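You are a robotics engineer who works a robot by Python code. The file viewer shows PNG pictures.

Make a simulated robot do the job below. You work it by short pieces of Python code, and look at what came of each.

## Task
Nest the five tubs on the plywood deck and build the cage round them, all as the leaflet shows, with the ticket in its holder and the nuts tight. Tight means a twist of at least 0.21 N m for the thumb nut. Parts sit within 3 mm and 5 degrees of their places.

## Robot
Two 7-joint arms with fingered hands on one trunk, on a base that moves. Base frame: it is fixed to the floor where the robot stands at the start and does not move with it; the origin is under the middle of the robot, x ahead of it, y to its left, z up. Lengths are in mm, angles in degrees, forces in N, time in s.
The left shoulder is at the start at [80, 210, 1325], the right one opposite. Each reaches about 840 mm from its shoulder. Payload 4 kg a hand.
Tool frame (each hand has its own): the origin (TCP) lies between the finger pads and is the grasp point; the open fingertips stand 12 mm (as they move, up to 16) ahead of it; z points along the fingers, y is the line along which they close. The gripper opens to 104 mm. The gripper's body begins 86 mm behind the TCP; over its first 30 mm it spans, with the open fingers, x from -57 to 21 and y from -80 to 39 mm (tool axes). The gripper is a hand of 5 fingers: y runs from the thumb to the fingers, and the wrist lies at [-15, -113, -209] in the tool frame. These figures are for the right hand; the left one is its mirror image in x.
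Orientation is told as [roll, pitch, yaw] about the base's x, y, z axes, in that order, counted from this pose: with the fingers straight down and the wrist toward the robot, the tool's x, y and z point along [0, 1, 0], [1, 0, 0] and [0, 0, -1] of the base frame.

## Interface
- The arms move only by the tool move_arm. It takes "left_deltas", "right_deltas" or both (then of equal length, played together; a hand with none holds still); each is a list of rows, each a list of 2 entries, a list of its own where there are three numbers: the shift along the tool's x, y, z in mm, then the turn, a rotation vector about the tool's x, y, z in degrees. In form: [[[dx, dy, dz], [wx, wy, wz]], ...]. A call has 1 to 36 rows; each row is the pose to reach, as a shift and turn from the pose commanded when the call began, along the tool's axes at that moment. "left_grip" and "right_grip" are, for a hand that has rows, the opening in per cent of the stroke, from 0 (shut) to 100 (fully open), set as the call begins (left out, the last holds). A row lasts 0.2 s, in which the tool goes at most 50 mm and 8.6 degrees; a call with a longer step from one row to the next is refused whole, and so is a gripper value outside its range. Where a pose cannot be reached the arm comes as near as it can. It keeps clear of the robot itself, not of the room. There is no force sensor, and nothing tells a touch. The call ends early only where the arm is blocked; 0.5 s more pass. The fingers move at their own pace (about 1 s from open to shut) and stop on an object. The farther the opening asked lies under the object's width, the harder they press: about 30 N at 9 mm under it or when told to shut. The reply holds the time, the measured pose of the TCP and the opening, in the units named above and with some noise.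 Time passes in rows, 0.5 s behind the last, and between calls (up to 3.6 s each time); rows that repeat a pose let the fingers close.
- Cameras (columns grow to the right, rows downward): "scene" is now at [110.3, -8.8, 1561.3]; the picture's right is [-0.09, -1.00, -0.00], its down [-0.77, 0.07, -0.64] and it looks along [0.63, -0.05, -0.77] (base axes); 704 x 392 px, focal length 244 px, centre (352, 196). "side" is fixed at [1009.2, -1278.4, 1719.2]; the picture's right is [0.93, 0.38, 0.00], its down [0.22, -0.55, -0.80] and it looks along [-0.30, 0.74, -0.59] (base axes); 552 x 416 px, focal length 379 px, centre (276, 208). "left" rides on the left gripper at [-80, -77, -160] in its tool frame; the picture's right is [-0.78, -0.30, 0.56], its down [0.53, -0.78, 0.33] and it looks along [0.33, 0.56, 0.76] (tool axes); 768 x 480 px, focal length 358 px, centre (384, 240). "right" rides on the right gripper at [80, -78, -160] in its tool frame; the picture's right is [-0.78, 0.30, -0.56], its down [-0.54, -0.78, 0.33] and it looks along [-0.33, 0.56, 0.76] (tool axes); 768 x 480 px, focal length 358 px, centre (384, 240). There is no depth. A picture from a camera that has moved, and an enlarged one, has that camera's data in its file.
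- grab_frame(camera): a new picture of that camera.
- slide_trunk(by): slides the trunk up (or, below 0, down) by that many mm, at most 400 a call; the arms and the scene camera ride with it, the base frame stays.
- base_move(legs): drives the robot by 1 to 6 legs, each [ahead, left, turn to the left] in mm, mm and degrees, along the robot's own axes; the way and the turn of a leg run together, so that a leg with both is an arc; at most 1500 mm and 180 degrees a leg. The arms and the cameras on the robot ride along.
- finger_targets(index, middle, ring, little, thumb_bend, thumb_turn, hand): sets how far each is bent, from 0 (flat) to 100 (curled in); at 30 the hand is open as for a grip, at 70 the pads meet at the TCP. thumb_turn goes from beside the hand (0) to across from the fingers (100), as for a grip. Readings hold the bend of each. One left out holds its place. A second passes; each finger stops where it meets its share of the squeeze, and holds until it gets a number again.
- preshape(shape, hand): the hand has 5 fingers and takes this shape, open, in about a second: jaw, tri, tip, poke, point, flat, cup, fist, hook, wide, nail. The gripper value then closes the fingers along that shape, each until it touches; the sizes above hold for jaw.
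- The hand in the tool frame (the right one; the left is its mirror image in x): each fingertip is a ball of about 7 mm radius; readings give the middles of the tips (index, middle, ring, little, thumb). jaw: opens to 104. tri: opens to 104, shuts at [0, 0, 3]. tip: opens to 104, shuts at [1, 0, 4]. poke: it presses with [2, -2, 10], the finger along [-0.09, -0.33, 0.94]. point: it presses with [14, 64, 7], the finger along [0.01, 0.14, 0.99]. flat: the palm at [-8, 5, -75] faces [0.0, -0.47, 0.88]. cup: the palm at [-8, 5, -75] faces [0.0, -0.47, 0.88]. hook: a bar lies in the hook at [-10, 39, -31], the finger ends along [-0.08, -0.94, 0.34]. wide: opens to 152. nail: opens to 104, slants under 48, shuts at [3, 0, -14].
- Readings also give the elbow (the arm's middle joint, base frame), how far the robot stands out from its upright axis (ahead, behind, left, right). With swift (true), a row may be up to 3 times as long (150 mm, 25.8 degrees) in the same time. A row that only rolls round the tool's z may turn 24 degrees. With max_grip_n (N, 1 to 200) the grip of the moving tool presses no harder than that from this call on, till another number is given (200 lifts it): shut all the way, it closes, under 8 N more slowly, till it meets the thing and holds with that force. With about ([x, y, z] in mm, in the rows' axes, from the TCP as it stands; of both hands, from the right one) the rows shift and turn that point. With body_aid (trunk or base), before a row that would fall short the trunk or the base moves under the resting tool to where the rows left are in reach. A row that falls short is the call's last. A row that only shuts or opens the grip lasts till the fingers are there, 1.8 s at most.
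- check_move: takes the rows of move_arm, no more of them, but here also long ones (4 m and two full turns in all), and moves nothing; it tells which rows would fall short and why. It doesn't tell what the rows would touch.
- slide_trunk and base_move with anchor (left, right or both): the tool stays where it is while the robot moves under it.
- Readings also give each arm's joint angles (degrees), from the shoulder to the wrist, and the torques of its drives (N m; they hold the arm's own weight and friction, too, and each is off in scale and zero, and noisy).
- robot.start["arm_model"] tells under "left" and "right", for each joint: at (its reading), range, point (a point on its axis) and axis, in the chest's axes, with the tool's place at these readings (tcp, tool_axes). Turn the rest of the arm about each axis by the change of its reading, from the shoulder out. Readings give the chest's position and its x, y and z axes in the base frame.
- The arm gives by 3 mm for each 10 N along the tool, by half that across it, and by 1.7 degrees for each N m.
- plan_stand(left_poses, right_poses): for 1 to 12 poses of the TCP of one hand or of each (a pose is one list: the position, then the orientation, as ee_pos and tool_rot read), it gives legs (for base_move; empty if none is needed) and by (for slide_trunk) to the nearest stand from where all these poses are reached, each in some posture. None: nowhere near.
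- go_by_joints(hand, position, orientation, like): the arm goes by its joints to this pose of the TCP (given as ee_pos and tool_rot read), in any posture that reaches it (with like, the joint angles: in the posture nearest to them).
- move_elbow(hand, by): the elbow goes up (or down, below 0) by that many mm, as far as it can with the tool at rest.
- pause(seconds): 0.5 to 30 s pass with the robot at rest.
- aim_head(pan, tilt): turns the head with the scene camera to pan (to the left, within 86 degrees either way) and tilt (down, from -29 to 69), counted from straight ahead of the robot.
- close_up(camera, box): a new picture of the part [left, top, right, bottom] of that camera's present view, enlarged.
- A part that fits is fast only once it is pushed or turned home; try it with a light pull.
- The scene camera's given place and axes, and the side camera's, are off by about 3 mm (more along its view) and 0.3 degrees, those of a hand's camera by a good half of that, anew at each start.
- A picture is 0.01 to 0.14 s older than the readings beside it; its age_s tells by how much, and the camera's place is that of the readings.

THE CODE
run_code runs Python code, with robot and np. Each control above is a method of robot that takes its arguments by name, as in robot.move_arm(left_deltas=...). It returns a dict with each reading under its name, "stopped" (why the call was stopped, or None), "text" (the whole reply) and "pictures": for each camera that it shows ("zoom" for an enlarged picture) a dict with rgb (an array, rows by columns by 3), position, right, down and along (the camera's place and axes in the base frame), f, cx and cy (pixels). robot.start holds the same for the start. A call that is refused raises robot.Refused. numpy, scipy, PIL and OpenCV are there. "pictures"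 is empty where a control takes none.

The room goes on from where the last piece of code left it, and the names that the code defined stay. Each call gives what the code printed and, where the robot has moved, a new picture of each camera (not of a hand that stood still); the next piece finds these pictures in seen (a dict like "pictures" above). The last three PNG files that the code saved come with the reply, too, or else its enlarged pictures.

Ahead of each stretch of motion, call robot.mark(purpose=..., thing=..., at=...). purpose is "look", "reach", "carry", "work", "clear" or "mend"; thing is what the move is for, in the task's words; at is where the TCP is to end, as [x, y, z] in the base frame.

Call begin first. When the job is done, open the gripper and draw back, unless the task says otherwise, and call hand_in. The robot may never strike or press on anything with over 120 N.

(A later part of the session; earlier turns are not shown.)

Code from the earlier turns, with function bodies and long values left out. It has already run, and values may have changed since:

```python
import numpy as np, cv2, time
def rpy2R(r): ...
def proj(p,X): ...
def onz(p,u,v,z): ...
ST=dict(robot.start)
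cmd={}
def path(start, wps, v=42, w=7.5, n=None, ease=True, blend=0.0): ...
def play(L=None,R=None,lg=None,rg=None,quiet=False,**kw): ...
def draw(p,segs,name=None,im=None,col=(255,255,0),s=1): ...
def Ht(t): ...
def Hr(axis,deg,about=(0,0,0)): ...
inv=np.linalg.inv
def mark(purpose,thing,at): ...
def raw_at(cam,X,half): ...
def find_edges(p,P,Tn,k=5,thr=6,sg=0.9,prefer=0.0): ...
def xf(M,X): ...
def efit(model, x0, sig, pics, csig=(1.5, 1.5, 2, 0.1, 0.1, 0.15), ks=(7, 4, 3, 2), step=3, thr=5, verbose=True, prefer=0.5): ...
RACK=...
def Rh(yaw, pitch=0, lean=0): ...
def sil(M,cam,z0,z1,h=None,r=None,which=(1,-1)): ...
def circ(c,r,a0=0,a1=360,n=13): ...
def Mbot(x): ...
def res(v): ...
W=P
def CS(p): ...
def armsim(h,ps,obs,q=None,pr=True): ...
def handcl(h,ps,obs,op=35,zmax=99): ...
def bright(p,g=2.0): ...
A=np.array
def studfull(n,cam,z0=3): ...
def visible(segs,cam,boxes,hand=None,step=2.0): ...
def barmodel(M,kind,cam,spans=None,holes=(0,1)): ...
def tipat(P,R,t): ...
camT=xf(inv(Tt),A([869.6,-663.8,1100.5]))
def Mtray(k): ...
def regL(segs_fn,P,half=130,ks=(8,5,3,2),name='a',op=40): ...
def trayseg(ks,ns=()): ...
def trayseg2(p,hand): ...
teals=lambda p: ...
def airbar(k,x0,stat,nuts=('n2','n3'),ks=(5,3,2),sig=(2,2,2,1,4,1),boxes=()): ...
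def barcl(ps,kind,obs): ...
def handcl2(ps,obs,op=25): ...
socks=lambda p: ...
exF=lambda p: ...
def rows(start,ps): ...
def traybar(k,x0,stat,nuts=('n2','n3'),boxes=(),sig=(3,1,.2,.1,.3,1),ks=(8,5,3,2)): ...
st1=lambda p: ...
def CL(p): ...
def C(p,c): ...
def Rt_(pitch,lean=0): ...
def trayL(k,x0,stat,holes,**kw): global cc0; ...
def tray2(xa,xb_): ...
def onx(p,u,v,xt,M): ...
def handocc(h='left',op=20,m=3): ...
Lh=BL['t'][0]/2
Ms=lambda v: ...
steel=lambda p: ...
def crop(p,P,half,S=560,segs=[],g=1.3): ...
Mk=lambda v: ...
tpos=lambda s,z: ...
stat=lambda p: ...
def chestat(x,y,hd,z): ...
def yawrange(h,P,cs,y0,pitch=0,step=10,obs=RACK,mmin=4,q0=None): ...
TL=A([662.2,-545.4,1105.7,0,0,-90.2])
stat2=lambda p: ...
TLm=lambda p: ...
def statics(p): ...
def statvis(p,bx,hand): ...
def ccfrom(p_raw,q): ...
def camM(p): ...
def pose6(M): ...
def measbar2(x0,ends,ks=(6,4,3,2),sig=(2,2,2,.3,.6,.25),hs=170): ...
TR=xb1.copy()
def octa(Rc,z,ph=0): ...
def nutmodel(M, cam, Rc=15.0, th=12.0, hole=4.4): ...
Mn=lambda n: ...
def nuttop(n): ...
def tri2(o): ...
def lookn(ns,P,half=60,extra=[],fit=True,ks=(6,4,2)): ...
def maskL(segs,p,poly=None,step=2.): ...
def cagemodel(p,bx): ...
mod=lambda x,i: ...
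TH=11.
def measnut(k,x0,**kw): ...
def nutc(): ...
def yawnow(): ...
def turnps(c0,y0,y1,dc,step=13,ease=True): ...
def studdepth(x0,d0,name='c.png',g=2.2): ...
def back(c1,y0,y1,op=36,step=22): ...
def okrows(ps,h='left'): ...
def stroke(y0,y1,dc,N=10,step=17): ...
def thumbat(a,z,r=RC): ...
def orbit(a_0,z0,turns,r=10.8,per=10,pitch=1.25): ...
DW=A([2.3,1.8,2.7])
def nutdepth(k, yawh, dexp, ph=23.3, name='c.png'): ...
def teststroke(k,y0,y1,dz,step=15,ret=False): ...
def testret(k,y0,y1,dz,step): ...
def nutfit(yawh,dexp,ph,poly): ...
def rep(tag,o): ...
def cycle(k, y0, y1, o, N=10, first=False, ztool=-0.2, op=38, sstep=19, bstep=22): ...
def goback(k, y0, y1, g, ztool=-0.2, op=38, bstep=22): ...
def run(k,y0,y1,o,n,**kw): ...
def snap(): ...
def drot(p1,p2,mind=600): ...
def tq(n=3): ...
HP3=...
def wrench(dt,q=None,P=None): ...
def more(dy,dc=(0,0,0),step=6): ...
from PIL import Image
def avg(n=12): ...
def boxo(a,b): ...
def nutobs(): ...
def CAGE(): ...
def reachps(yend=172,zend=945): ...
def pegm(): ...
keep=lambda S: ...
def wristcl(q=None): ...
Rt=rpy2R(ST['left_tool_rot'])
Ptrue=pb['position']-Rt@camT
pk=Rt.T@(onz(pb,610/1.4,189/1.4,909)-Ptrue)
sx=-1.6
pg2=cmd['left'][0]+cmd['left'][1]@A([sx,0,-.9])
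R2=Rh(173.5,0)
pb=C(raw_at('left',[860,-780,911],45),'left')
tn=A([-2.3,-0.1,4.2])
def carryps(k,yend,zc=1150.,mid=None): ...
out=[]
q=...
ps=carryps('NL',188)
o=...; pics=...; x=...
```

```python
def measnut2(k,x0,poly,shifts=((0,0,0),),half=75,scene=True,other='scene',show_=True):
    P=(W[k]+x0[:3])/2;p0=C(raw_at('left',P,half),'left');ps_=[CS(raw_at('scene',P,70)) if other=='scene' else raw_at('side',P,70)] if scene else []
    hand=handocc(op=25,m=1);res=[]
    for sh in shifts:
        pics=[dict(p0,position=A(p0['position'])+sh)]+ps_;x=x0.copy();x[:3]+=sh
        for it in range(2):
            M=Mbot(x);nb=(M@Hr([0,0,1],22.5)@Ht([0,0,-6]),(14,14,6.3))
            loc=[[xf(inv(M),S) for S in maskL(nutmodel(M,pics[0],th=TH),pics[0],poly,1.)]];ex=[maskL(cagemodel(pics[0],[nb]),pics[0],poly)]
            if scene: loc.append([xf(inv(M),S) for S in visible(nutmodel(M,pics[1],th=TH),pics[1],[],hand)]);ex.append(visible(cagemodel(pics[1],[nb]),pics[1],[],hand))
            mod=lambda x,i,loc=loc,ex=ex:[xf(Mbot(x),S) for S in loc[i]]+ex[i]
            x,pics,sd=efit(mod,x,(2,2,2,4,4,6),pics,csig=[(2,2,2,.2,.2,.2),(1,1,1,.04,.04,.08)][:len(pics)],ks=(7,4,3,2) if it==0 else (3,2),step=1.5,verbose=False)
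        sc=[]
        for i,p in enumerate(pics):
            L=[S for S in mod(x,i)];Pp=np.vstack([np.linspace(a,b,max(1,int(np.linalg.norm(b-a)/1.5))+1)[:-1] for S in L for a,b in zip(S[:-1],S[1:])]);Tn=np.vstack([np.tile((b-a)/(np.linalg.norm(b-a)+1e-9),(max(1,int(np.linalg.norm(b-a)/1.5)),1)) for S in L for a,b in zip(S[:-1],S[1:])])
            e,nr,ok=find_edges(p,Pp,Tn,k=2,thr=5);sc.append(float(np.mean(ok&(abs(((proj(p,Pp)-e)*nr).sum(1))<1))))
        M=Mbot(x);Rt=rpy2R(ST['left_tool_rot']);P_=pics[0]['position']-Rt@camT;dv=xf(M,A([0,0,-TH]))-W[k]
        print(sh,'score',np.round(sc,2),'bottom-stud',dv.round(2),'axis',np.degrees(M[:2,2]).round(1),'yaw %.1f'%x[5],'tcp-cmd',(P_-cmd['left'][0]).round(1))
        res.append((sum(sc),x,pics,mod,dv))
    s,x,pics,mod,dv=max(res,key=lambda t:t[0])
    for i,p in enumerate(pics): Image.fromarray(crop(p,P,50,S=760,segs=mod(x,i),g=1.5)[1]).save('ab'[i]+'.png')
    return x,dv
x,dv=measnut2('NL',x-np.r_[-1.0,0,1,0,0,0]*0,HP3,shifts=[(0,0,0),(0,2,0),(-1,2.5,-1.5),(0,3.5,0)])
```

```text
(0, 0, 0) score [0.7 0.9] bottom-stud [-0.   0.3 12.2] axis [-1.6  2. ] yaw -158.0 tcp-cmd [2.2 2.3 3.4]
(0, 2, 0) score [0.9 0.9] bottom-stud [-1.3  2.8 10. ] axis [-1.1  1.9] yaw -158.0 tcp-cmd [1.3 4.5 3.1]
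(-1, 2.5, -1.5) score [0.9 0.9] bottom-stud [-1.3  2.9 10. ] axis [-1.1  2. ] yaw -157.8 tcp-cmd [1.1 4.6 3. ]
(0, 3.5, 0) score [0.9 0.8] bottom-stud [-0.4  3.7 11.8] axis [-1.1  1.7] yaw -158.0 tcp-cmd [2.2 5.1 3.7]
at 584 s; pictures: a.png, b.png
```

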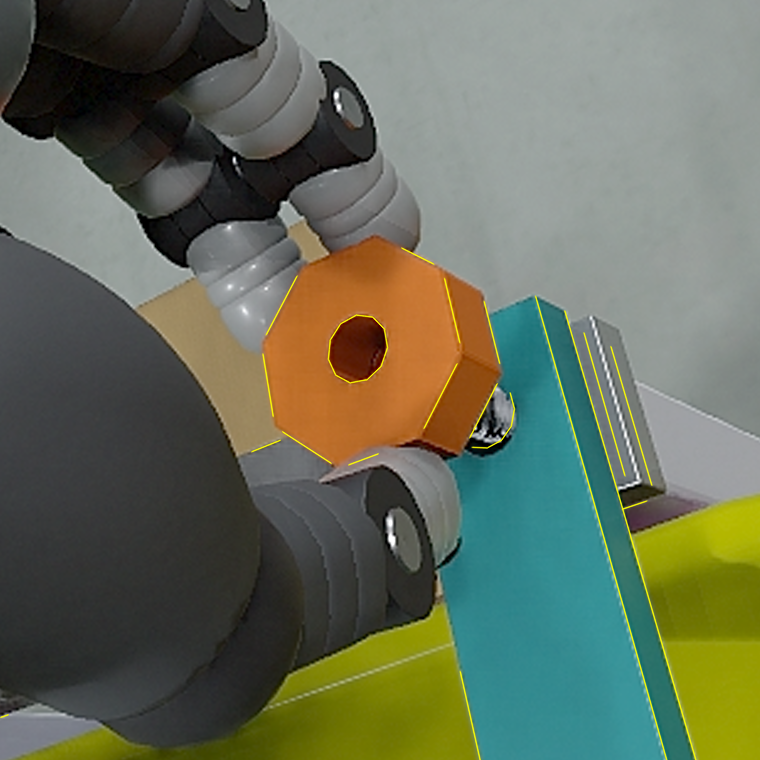

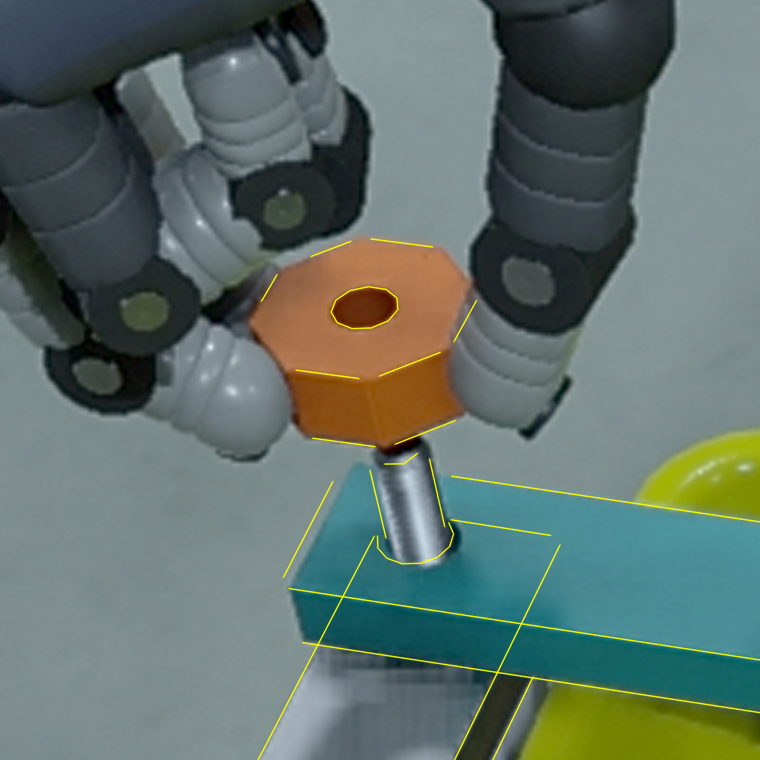

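```python
def cagefit(cams=('side','scene'),hand=True,pr=True):
    pics=[]
    for c in cams:
        p=raw_at(c,[662,-650,1105],215);pics.append(CS(p) if c=='scene' else p)
    c0=A([662.2,-651.2,1105]);ho=handocc(op=30,m=3) if hand else (np.zeros((1,3)),A([0.]))
    L=[visible(cagemodel(p,[]),p,[],ho) for p in pics]
    f=lambda x:Ht(c0+[x[0],x[1],0])@Hr([0,0,1],x[2])@Ht(-c0)
    x,pp,sd=efit(lambda x,i:[xf(f(x),S) for S in L[i]],[0,0,0],[3,3,1],pics,csig=[(.01,)*6 if c=='side' else (.4,.4,.4,.03,.03,.03) for c in cams],ks=(6,4,2),step=2.5)
    if pr: print('cage shift',x.round(2),sd.round(2),{k:(xf(f(x),W[k])-W[k])[:2].round(1).tolist() for k in('NL','NR','FL','FR')})
    for i,p in enumerate(pp): draw(bright(p,1.4),[xf(f(x),S) for S in L[i]],'ab'[i]+'.png',s=1.6)
    return x
x_,dv_=measnut2('NL',o['x'],HP3,shifts=[(-1,2.5,-1.5)],other='side')
cagefit(('side',));cagefit(('scene',));cagefit()
```

```text
(-1, 2.5, -1.5) score [0.9 0.8] bottom-stud [-1.4  2.8  9.8] axis [-0.9  1.9] yaw -158.1 tcp-cmd [1.1 4.6 3. ]
n [570] of [1327] med px 0.40 cam [[0.0, -0.0, -0.0, 0.02, -0.0, 0.0]]
cage shift [ 1.  -2.4  0. ] [0.2 0.3 0.1] {'NL': [0.9, -2.4], 'NR': [1.0, -2.4], 'FL': [0.9, -2.3], 'FR': [1.0, -2.3]}
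n [922] of [1293] med px 0.23 cam [[0.0, -0.38, -0.56, 0.06, 0.01, -0.01]]
cage shift [-0.8  0.7 -0.2] [0.5 0.5 0.1] {'NL': [-0.4, 1.1], 'NR': [-1.1, 1.1], 'FL': [-0.4, 0.2], 'FR': [-1.1, 0.2]}
n [579, 945] of [1327, 1293] med px 0.35 cam [[-0.0, -0.0, -0.0, 0.03, -0.0, 0.0], [0.53, 0.7, -1.13, 0.01, 0.04, -0.01]]
cage shift [ 0.6 -1.2 -0.1] [0.2 0.2 0.1] {'NL': [0.9, -0.9], 'NR': [0.4, -0.9], 'FL': [0.9, -1.5], 'FR': [0.4, -1.5]}
at 584 s; pictures: a.png, b.png
```

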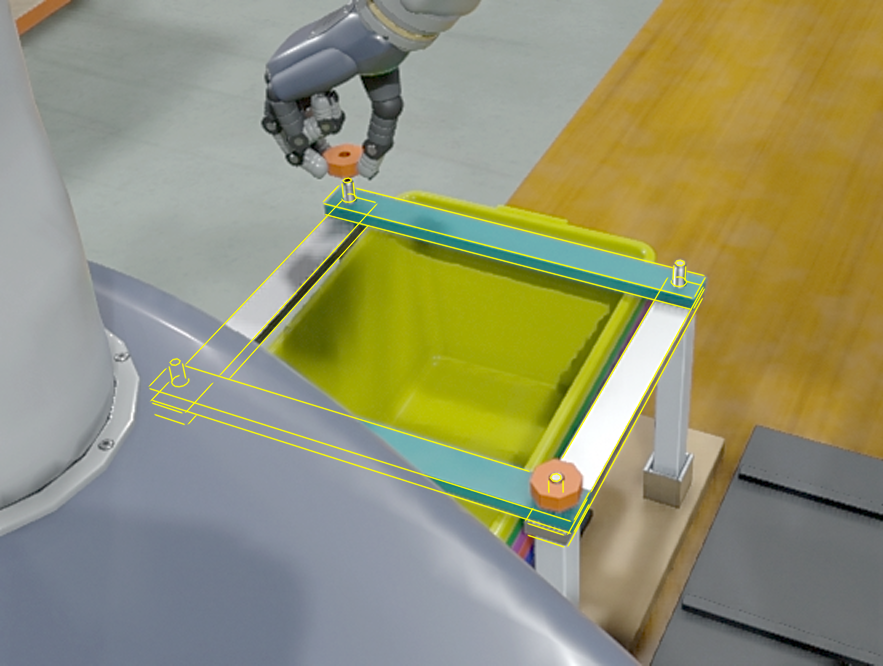

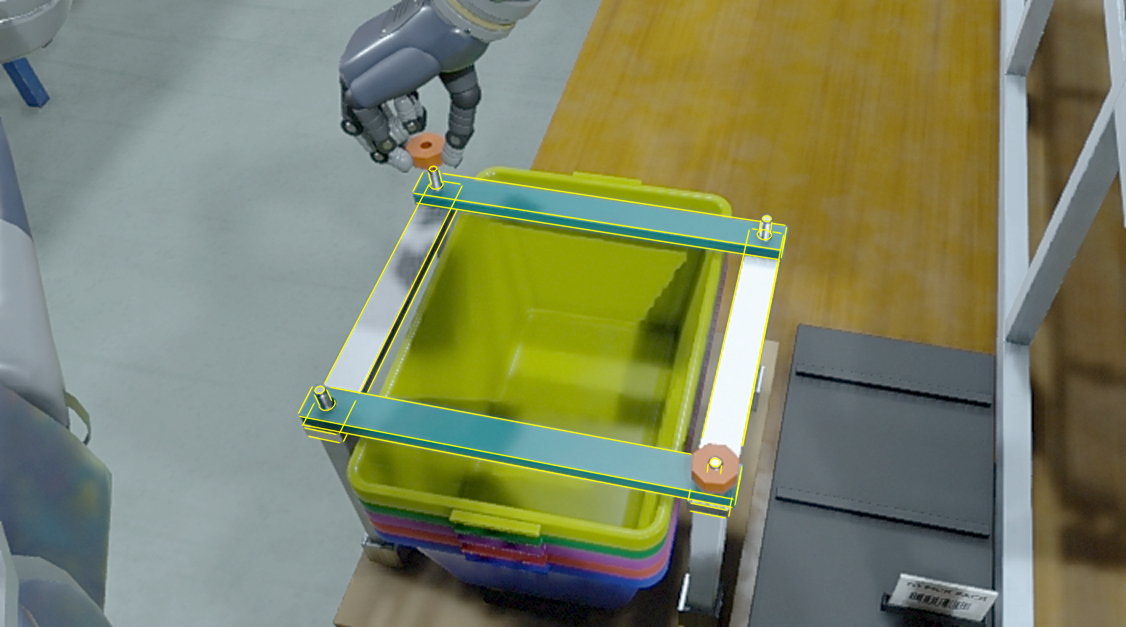

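```python
tn=A([-2.8,0.8,4.]);c=nutc();R_=cmd['left'][1];dxy=A([1.5,-2.8,0])
ps=[(c+dxy+[0,0,dz]-R_@tn,R_) for dz in(-2,-5,-8,-10.5)]
r=play(L=ps);print(ST['left_fingertips'],ST['left_joint torques'])
o=nutfit(yawnow(),9,13.5,HP3);rep('grip',o);print(o['x'].round(1))
x,dv=measnut2('NL',o['x'],HP3,shifts=[(-1,2.5,0),(0,1,0)])
```

```text
left pos [535.6, -552.5, 1136.9] rot [0.0, -0.2, -172.0] w 22.0 | cmd [ 536.1 -552.7 1133.9] [   0.    0. -172.] q [31.9, 100.3, -118.1, 57.8, 86.0, -95.8, 130.5] elbow [477.6, -804.4, 1444.1]
[[-8.8, 17.3, 2.3], [9.1, 15.2, 3.1], [25.0, -4.9, -66.5], [37.0, -4.5, -70.1], [1.0, -18.7, 2.5]] [-0.63, 12.13, 1.59, -0.47, -0.06, 0.19, -0.06]
 grip d 8.36 ph 13.9 fit 0.61 in-tool [-3.3, 0.5, -1.3] [-8.8, 17.3, 2.3] [1.0, -18.7, 2.5] q7 -0.06 defl [-0.5, 0.2, 3.0] 585.5
[ 537.7 -549.5 1138.9   -0.7   -0.5 -158.1]
(-1, 2.5, 0) score [0.9 0.9] bottom-stud [ 1.3 -0.   3.9] axis [ 0.8 -1.1] yaw -157.3 tcp-cmd [2.5 3.2 6.5]
(0, 1, 0) score [0.5 0.9] bottom-stud [ 2.1 -1.4  5.2] axis [ 0.6 -1.2] yaw -157.2 tcp-cmd [2.8 1.7 7.1]
at 585 s; pictures: scene, left, side, a.png, b.png
```

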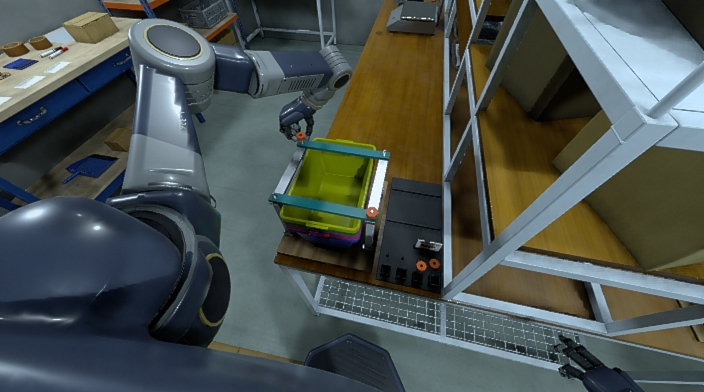

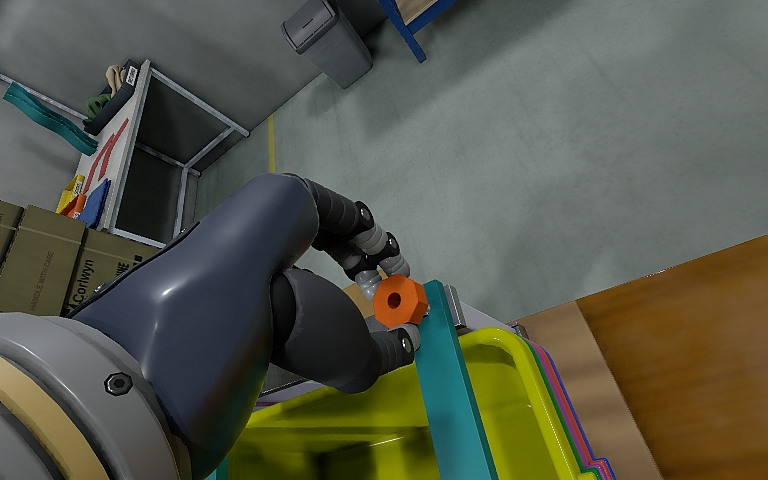

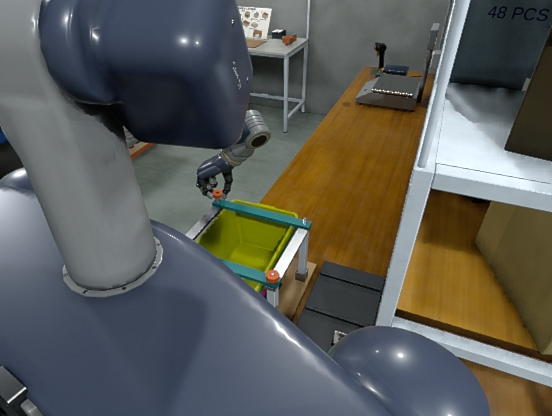

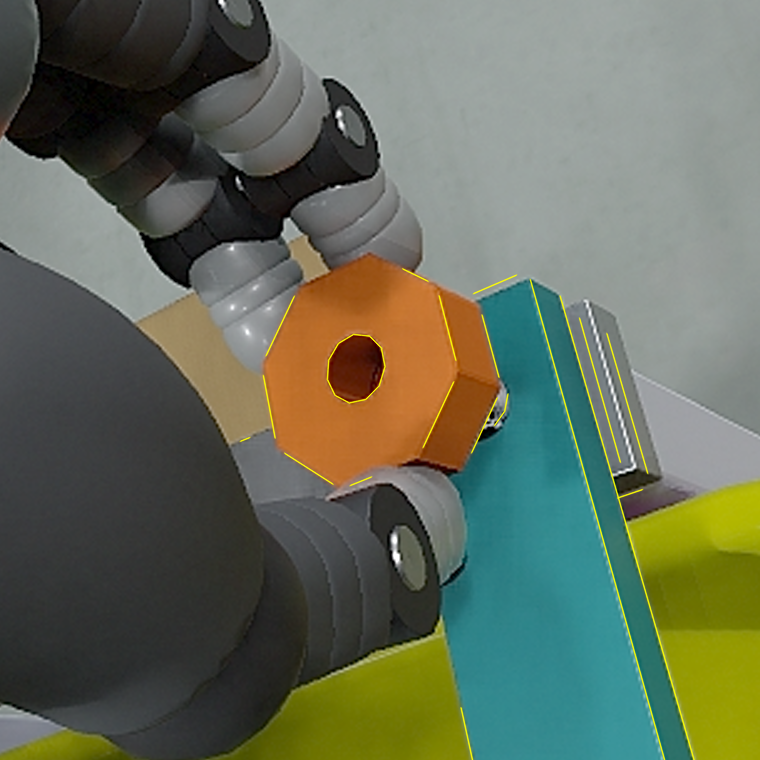

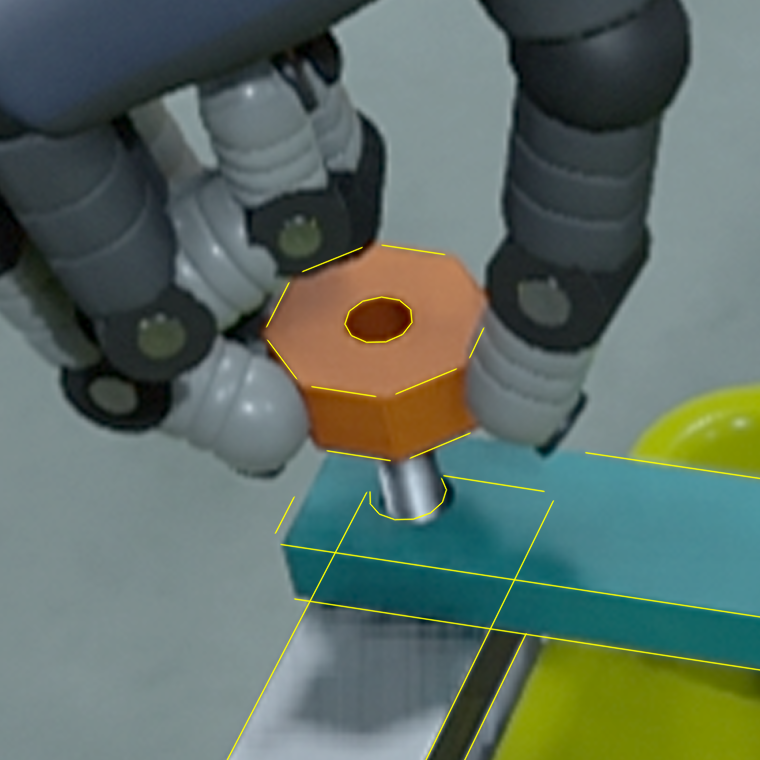

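```python
P=A([536.7,-545.8,1125.])
pS=CS(raw_at('scene',P,30));pD=raw_at('side',P,30);pH=C(raw_at('left',P,32),'left')
ims=[crop(p,P,24,S=640,g=1.6)[1] for p in(pS,pD,pH)];Image.fromarray(np.hstack(ims)).save('a.png')
```

```text
at 585 s; pictures: a.png
```

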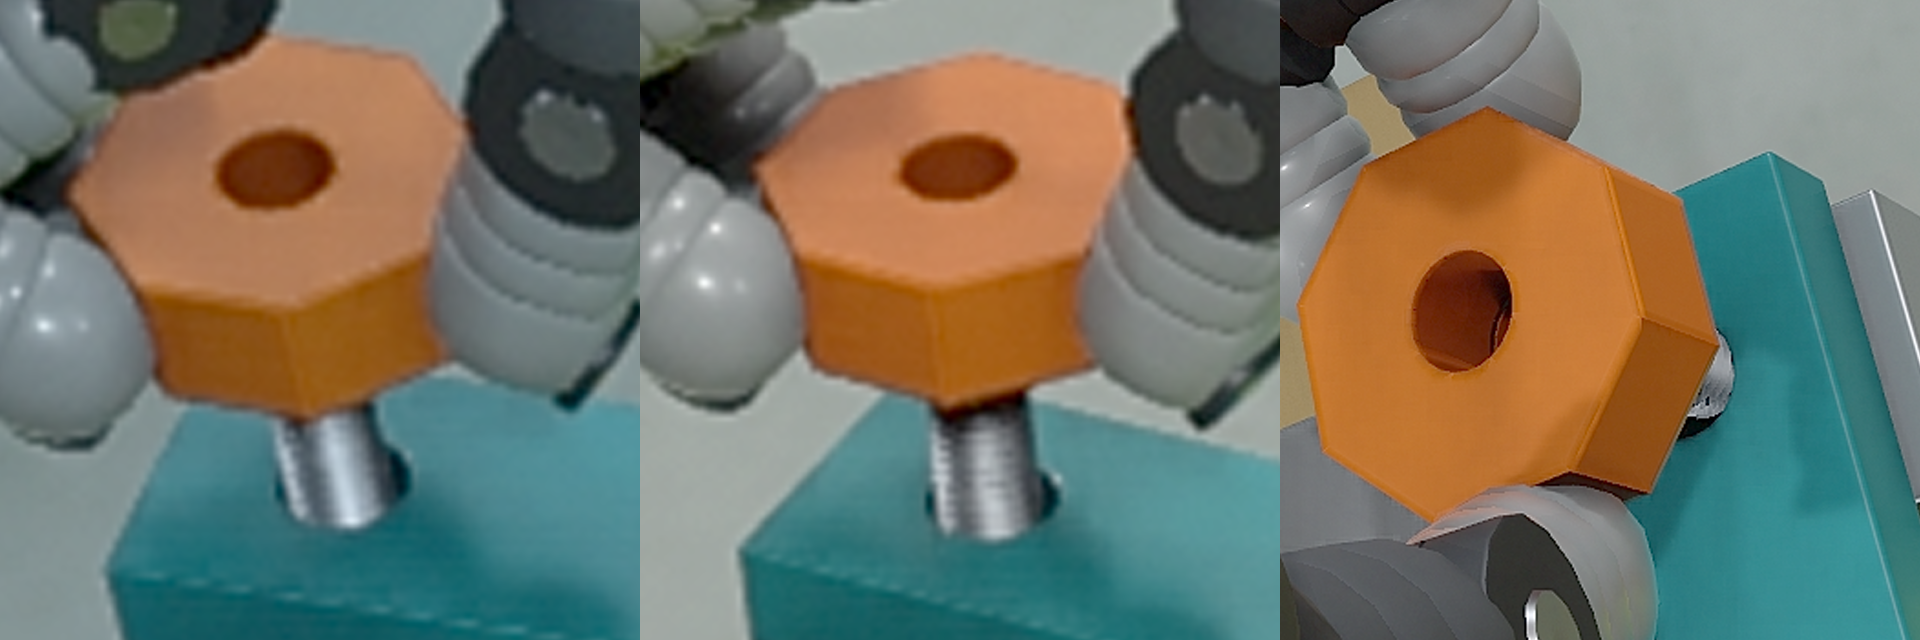

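```python
Mt=Mbot(TL); print(TL,TR,Lh,[xf(Mt,A([0,s*126.,5])).round(1) for s in(1,-1)])
def localfit(k,x0,pics,bar,polys,zfix=None,studz=(22,34),sh=(0,0,0),names='a',top=False):
    # x: nut(6), stud dx dy; the bar fixes the frame, each camera gets a shift
    Mb=Mbot(bar);M=Mbot(x0);nb=(M@Hr([0,0,1],22.5)@Ht([0,0,-6]),(14,14,6.3));hb=(M@Ht([0,0,-13]),(6,6,2.2));nh=(np.zeros((1,3)),A([0.]));hand=handocc(op=25,m=1)
    near=lambda L:[S for S in L if np.linalg.norm(A(S).mean(0)[:2]-W[k][:2])<150]
    sb=[(Ht([*W[k][:2],1119.5]),(4,4,7.5))];N=[];B=[];Sd=[]
    for p,poly in zip(pics,polys):
        f=(lambda L,bx:maskL(visible(L,p,bx,nh),p,poly,.7)) if poly is not None else (lambda L,bx:visible(L,p,bx,hand))
        N.append([xf(inv(M),S) for S in f(nutmodel(M,p,th=TH),[])]);B.append(f(barmodel(Mb,'t',p),[nb]+sb));Sd.append(f(studfull(k,p,22)[:3 if top else 2],[nb,hb]) if poly is None or top else [])
    mod=lambda x,i:[xf(Mbot(x[:6]),S) for S in N[i]]+B[i]+[A(S)+[x[6],x[7],0] for S in Sd[i]]
    x,pp,sd=efit(mod,np.r_[x0,0,0],[2,2,2 if zfix is None else .15,3,3,5,1,1],pics,csig=(2,2,2,.1,.1,.1),ks=(12,8,5,3,2),step=.7)
    M=Mbot(x[:6]);dv=xf(M,A([0,0,-15.]))-W[k]-[x[6],x[7],0];print('stud',x[6:].round(2),sd[6:].round(2),'hub - stud top',dv.round(2),'axis',np.degrees(M[:2,2]).round(1))
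    Image.fromarray(np.hstack([crop(p,(W[k]+x[:3])/2-[0,0,8],26,S=620,g=1.6,segs=mod(x,i))[1] for i,p in enumerate(pp)])).save(names+'.png');return x,pp,dv
pH2=dict(pH,position=A(pH['position'])+[-1,2.5,0]);pD2=dict(pD,position=A(pD['position'])+[-1,2.4,0])
xx,pp,dv2=localfit('NL',x,[pS,pD2,pH2],TL,[None,None,HP3])
xb,ppb,dvb=localfit('NL',A([535.4,-543,1147.9,*pics[0].get('xx',[2,-1]),-158]),[pics[1],dict(pics[0],position=A(pics[0]['position'])+[-1,2.3,-.4])],TL,[None,HP3],names='b',top=True)
```

```text
[ 662.2 -545.4 1105.7    0.     0.   -90.2] [ 662.2 -756.  1105.7    0.     0.   -90.2] 141.2 [array([ 788.2, -545.8, 1110.7]), array([ 536.2, -545. , 1110.7])]
n [728, 591, 210] of [956, 811, 280] med px 0.17 cam [[0.12, -2.52, 2.05, -0.04, -0.04, 0.12], [-0.57, -1.51, 0.74, -0.04, -0.07, 0.07], [-0.53, -1.23, -1.9, -0.04, -0.01, -0.14]]
stud [-0.3 -0.2] [0.6 0.8] hub - stud top [ 0.4  0.5 -0.3] axis [ 0.7 -1.1]
n [743, 324] of [997, 440] med px 0.13 cam [[-0.68, -1.3, 1.17, -0.07, -0.06, 0.03], [0.8, -0.79, 0.68, 0.01, 0.06, -0.05]]
stud [-0.8  0.5] [0.5 0.8] hub - stud top [-1.6  2.3  5.9] axis [-1.1  2.2]
at 585 s; pictures: a.png, b.png
```

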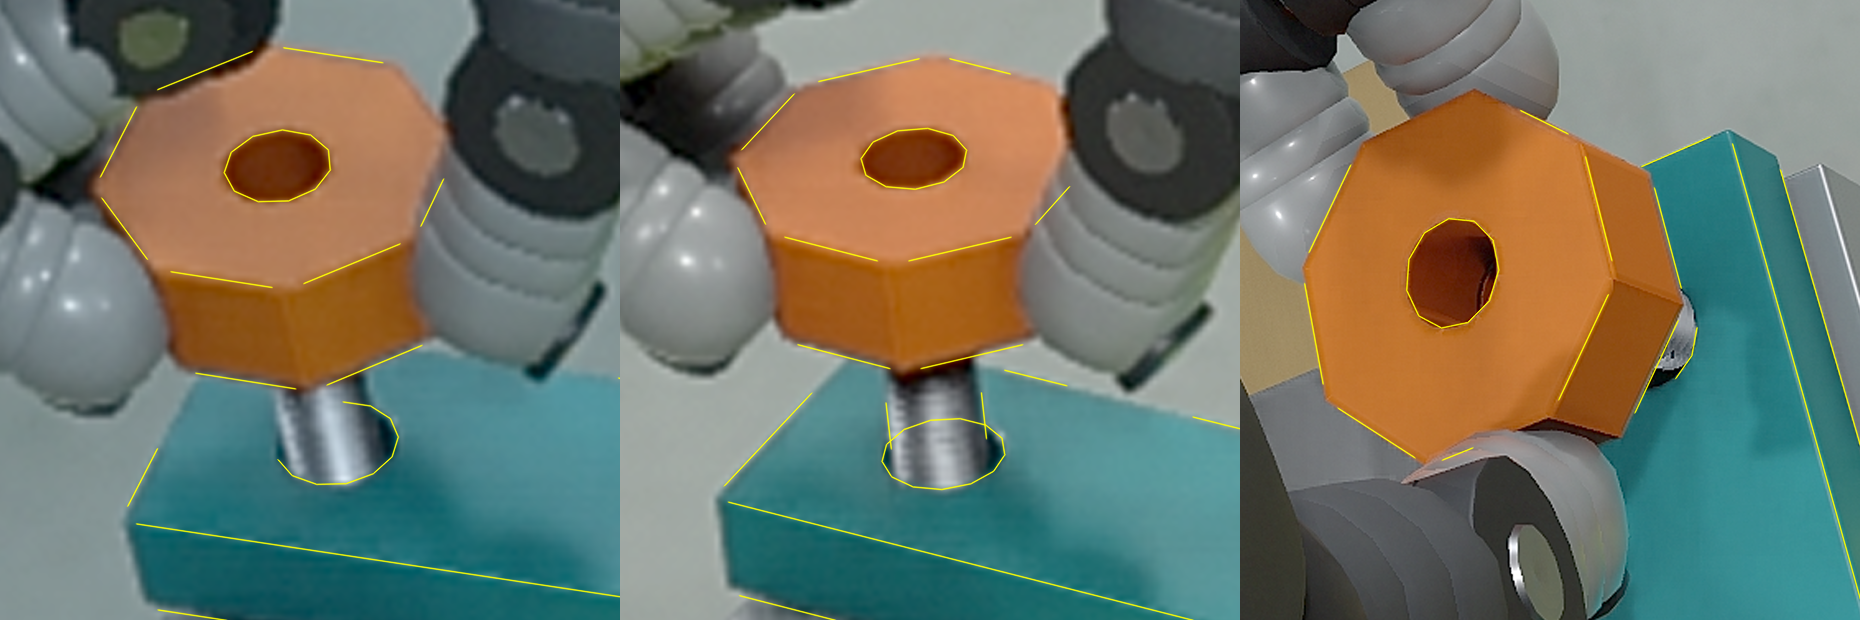

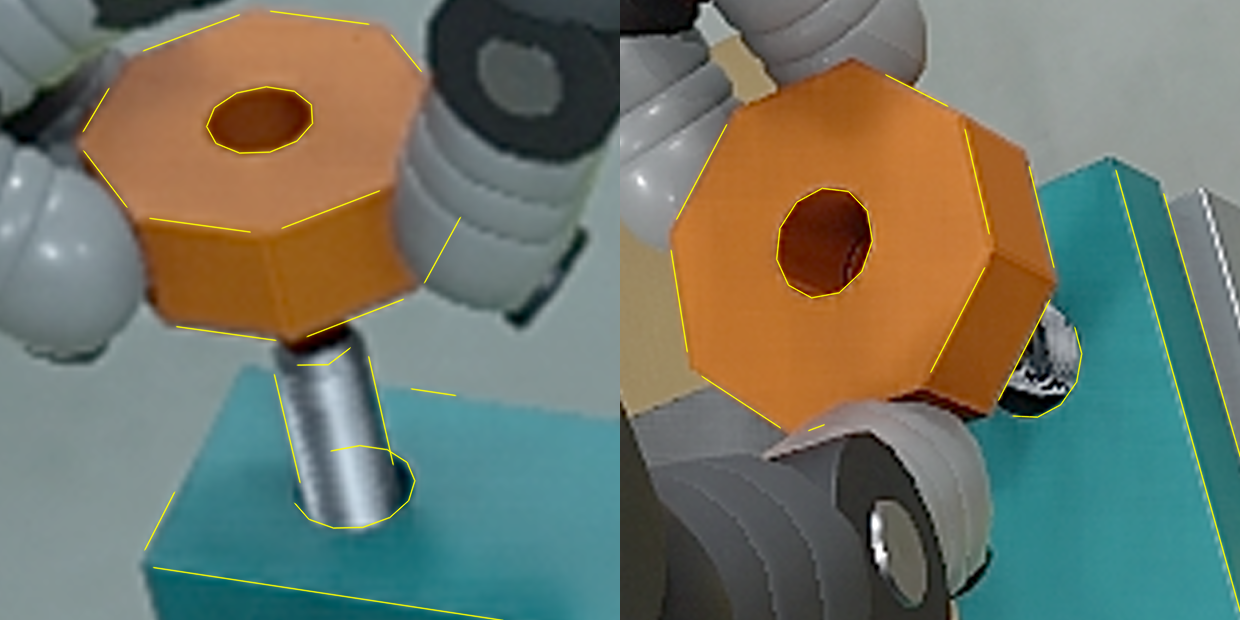

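```python
c=nutc();R_=cmd['left'][1];dxy=A([-0.9,1.3,0])
ps=[(c+dxy*s+[0,0,dz]-R_@tn,R_) for s,dz in((.2,4.2),(1,4.8),(1,2.4),(1,-0.5))]
r=play(L=ps);print(ST['left_fingertips'],ST['left_joint torques'])
o=nutfit(yawnow(),9,13.5,HP3);rep('grip',o);print(o['x'].round(1))
def look3(k,x0,bar,poly,sh=(0,0,0),side=True,**kw):
    P=W[k]-[0,0,2];pS=CS(raw_at('scene',P,30));pH=C(raw_at('left',P,32),'left');pH=dict(pH,position=A(pH['position'])+sh);x0=x0.copy();x0[:3]+=sh
    pics=[pS,pH];pl=[None,poly]
    if side: pD=raw_at('side',P,30);pics.append(dict(pD,position=A(pD['position'])+[sh[0],sh[1],0]));pl.append(None)
    return localfit(k,x0,pics,bar,pl,**kw)
xx,pp,dv2=look3('NL',o['x'],TL,HP3,sh=A([-1,2.5,1.5]))
```

```text
left pos [535.6, -551.4, 1137.0] rot [0.0, -0.2, -172.0] w 21.8 | cmd [ 535.2 -551.4 1133.4] [   0.    0. -172.] q [31.7, 100.0, -117.9, 57.2, 85.7, -95.8, 130.1] elbow [481.3, -800.2, 1445.9]
[[-9.1, 17.3, 2.9], [9.1, 15.2, 3.1], [25.0, -4.9, -66.5], [37.0, -4.5, -70.1], [2.3, -18.4, 3.9]] [-0.57, 11.23, 0.95, -0.53, -0.08, 0.26, -0.05]
 grip d 9.12 ph 12.7 fit 0.63 in-tool [-2.6, 0.2, -1.4] [-9.1, 17.3, 2.9] [2.3, -18.4, 3.9] q7 -0.05 defl [0.4, -0.0, 3.6] 586.7
[ 537.1 -548.2 1139.9   -2.1   -0.6 -159.3]
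n [700, 212, 571] of [944, 281, 795] med px 0.19 cam [[0.45, -2.3, 1.45, -0.05, -0.03, 0.07], [-0.1, 0.52, 0.12, -0.06, -0.0, -0.16], [-0.51, -1.46, 0.94, -0.05, -0.06, 0.05]]
stud [-0.4 -0.2] [0.6 0.8] hub - stud top [ 0.   0.7 -0.4] axis [ 1.7 -2.3]
at 587 s; pictures: scene, side, a.png
```

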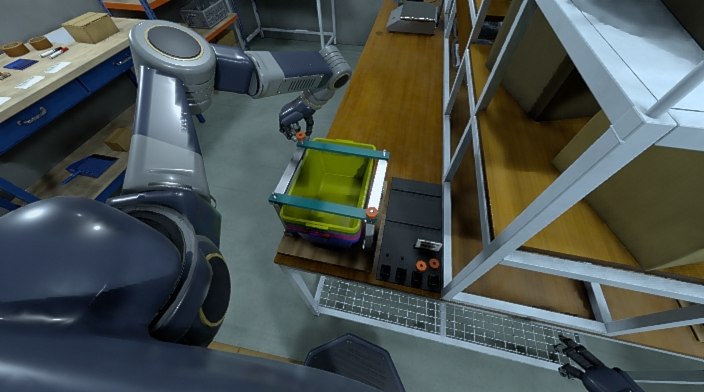

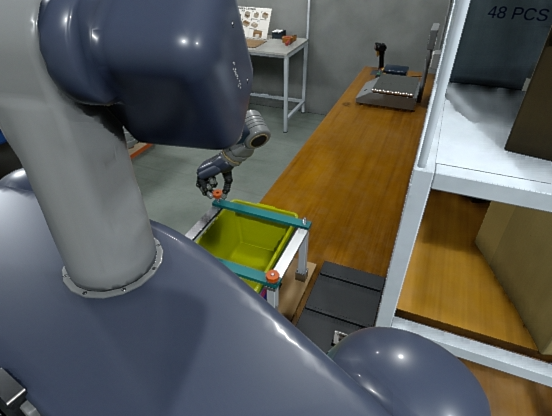

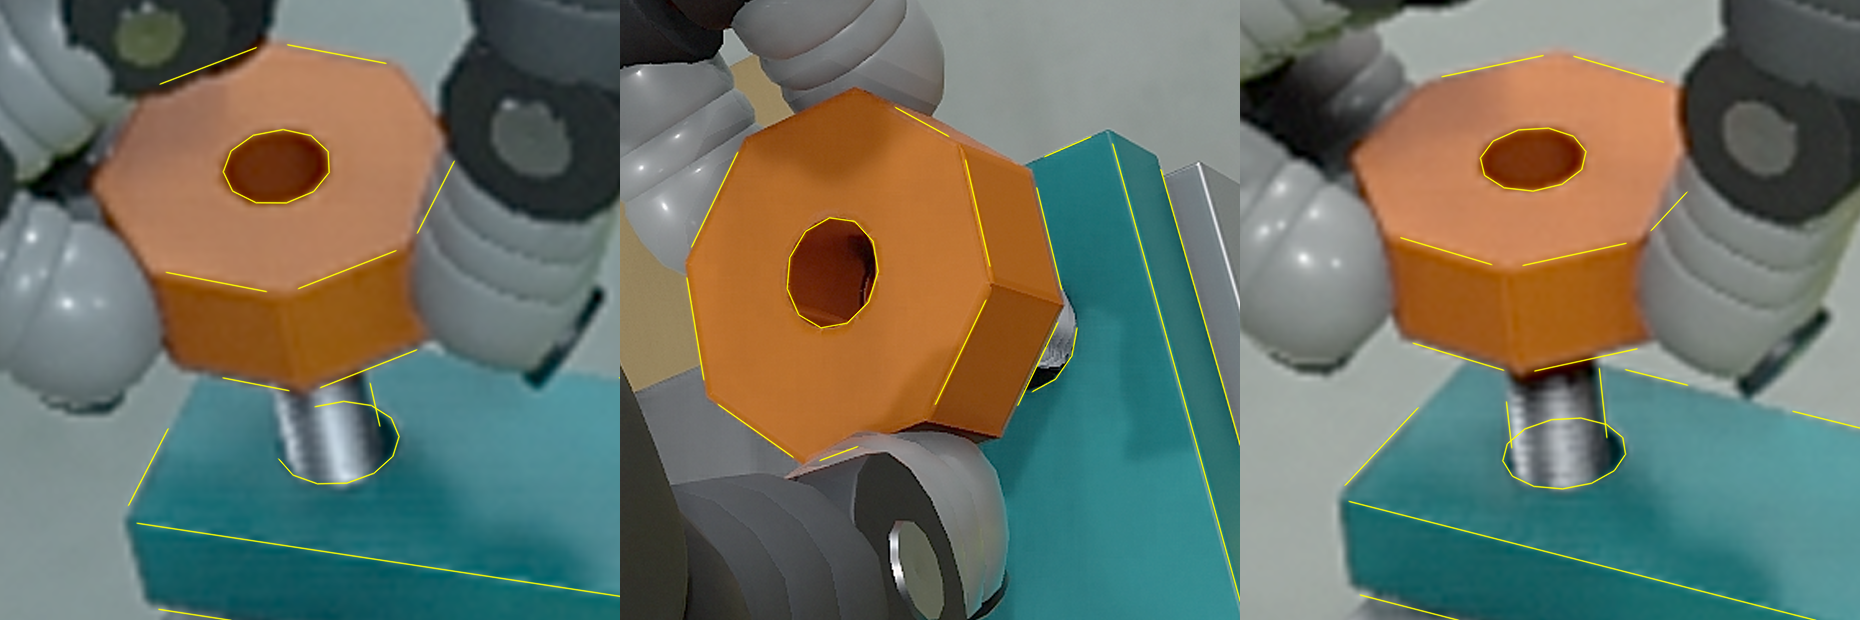

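```python
c=nutc();R_=cmd['left'][1];dxy=A([-1.0,1.0,0])
ps=[(c+dxy*s+[0,0,dz]-R_@tn,R_) for s,dz in((.2,4.5),(1,6.2))]
r=play(L=ps);print(ST['left_fingertips'],ST['left_joint torques'])
o=nutfit(yawnow(),9,13.5,HP3);rep('grip',o);print(o['x'].round(1))
xx,pp,dv2=look3('NL',o['x'],TL,HP3,sh=A([-1,2.5,1.5]));print('hub',xf(Mbot(xx[:6]),A([0,0,-15.])).round(2))
```

```text
left pos [534.4, -552.1, 1139.8] rot [0.1, -0.1, -172.1] w 19.6 | cmd [ 534.2 -550.4 1139.6] [   0.    0. -172.] q [32.1, 100.5, -117.5, 57.7, 85.8, -96.2, 129.9] elbow [482.4, -803.8, 1448.3]
[[-8.6, 18.4, 2.7], [9.2, 14.8, 3.3], [25.0, -4.9, -66.5], [37.0, -4.5, -70.1], [-0.2, -18.0, 3.2]] [-0.5, 16.05, 2.46, -0.95, -0.53, -0.77, 0.07]
 grip d 8.92 ph 13.7 fit 0.60 in-tool [-3.0, 0.6, -0.2] [-8.6, 18.4, 2.7] [-0.2, -18.0, 3.2] q7 0.07 defl [0.2, -1.7, 0.2] 588.1
[ 534.8 -546.1 1141.8   -0.4   -0.5 -158.3]
n [752, 207, 584] of [996, 279, 847] med px 0.18 cam [[0.31, -2.44, 1.87, -0.05, -0.03, 0.1], [0.66, 1.08, 0.8, -0.05, -0.01, -0.17], [-0.45, -1.29, 0.36, -0.04, -0.06, 0.04]]
stud [-0.6 -0.2] [0.5 0.8] hub - stud top [-1.7  2.3  0.1] axis [ 0.8 -0.5]
hub [ 534.4 -543.7 1127. ]
at 588 s; pictures: scene, left, side, a.png
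```

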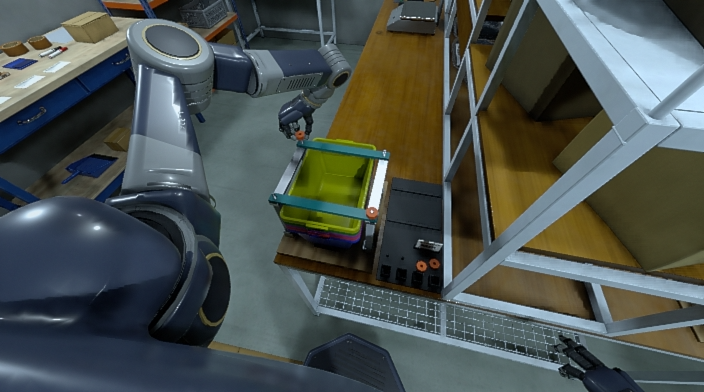

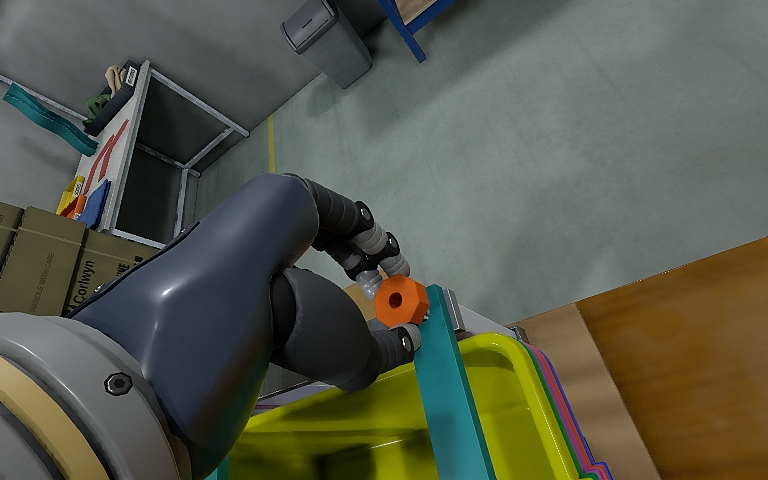

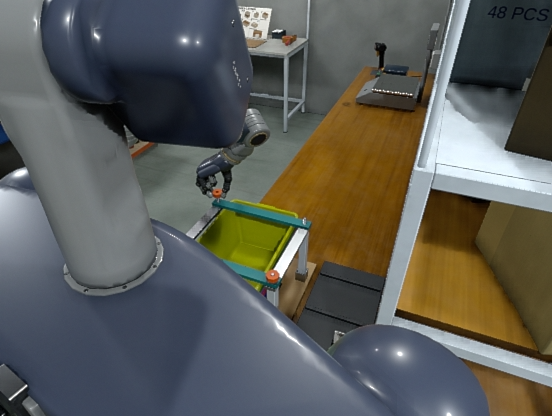

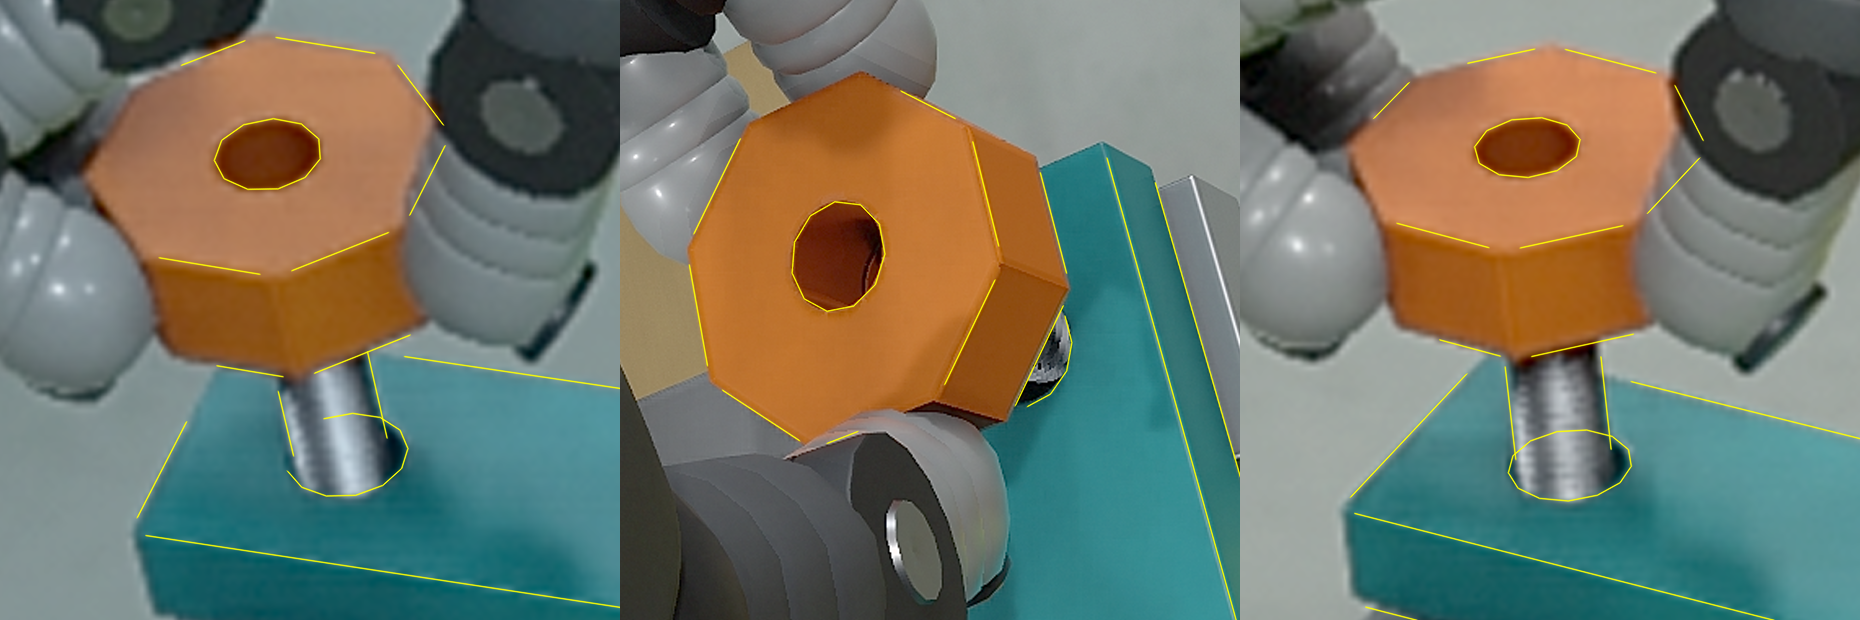

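```python
def studat(xy,cam,z0=1108,z1=1125.9):
    M=Ht([*xy,0]);return sil(M,cam,z0,z1,4,4)+[circ([*xy,1126.9],3,0,360,24),circ([*xy,1125.9],4,0,360,24)]
hole=circ([536.2,-545.,1110.7],5.2,0,360,30)
rowsI=[]
for xy in((536.4,-546.0),(535.5,-544.45)):
    rowsI.append(np.hstack([crop(p,A([536,-545,zc]),hf,S=470,g=1.7,segs=studat(xy,p)+[hole])[1] for p,zc,hf in((ppb[0],1119,13),(ppb[1],1112,9),(pp[1],1112,9),(pp[2],1117,13))]))
Image.fromarray(np.vstack(rowsI)).save('a.png')
```

```text
at 588 s; pictures: a.png
```

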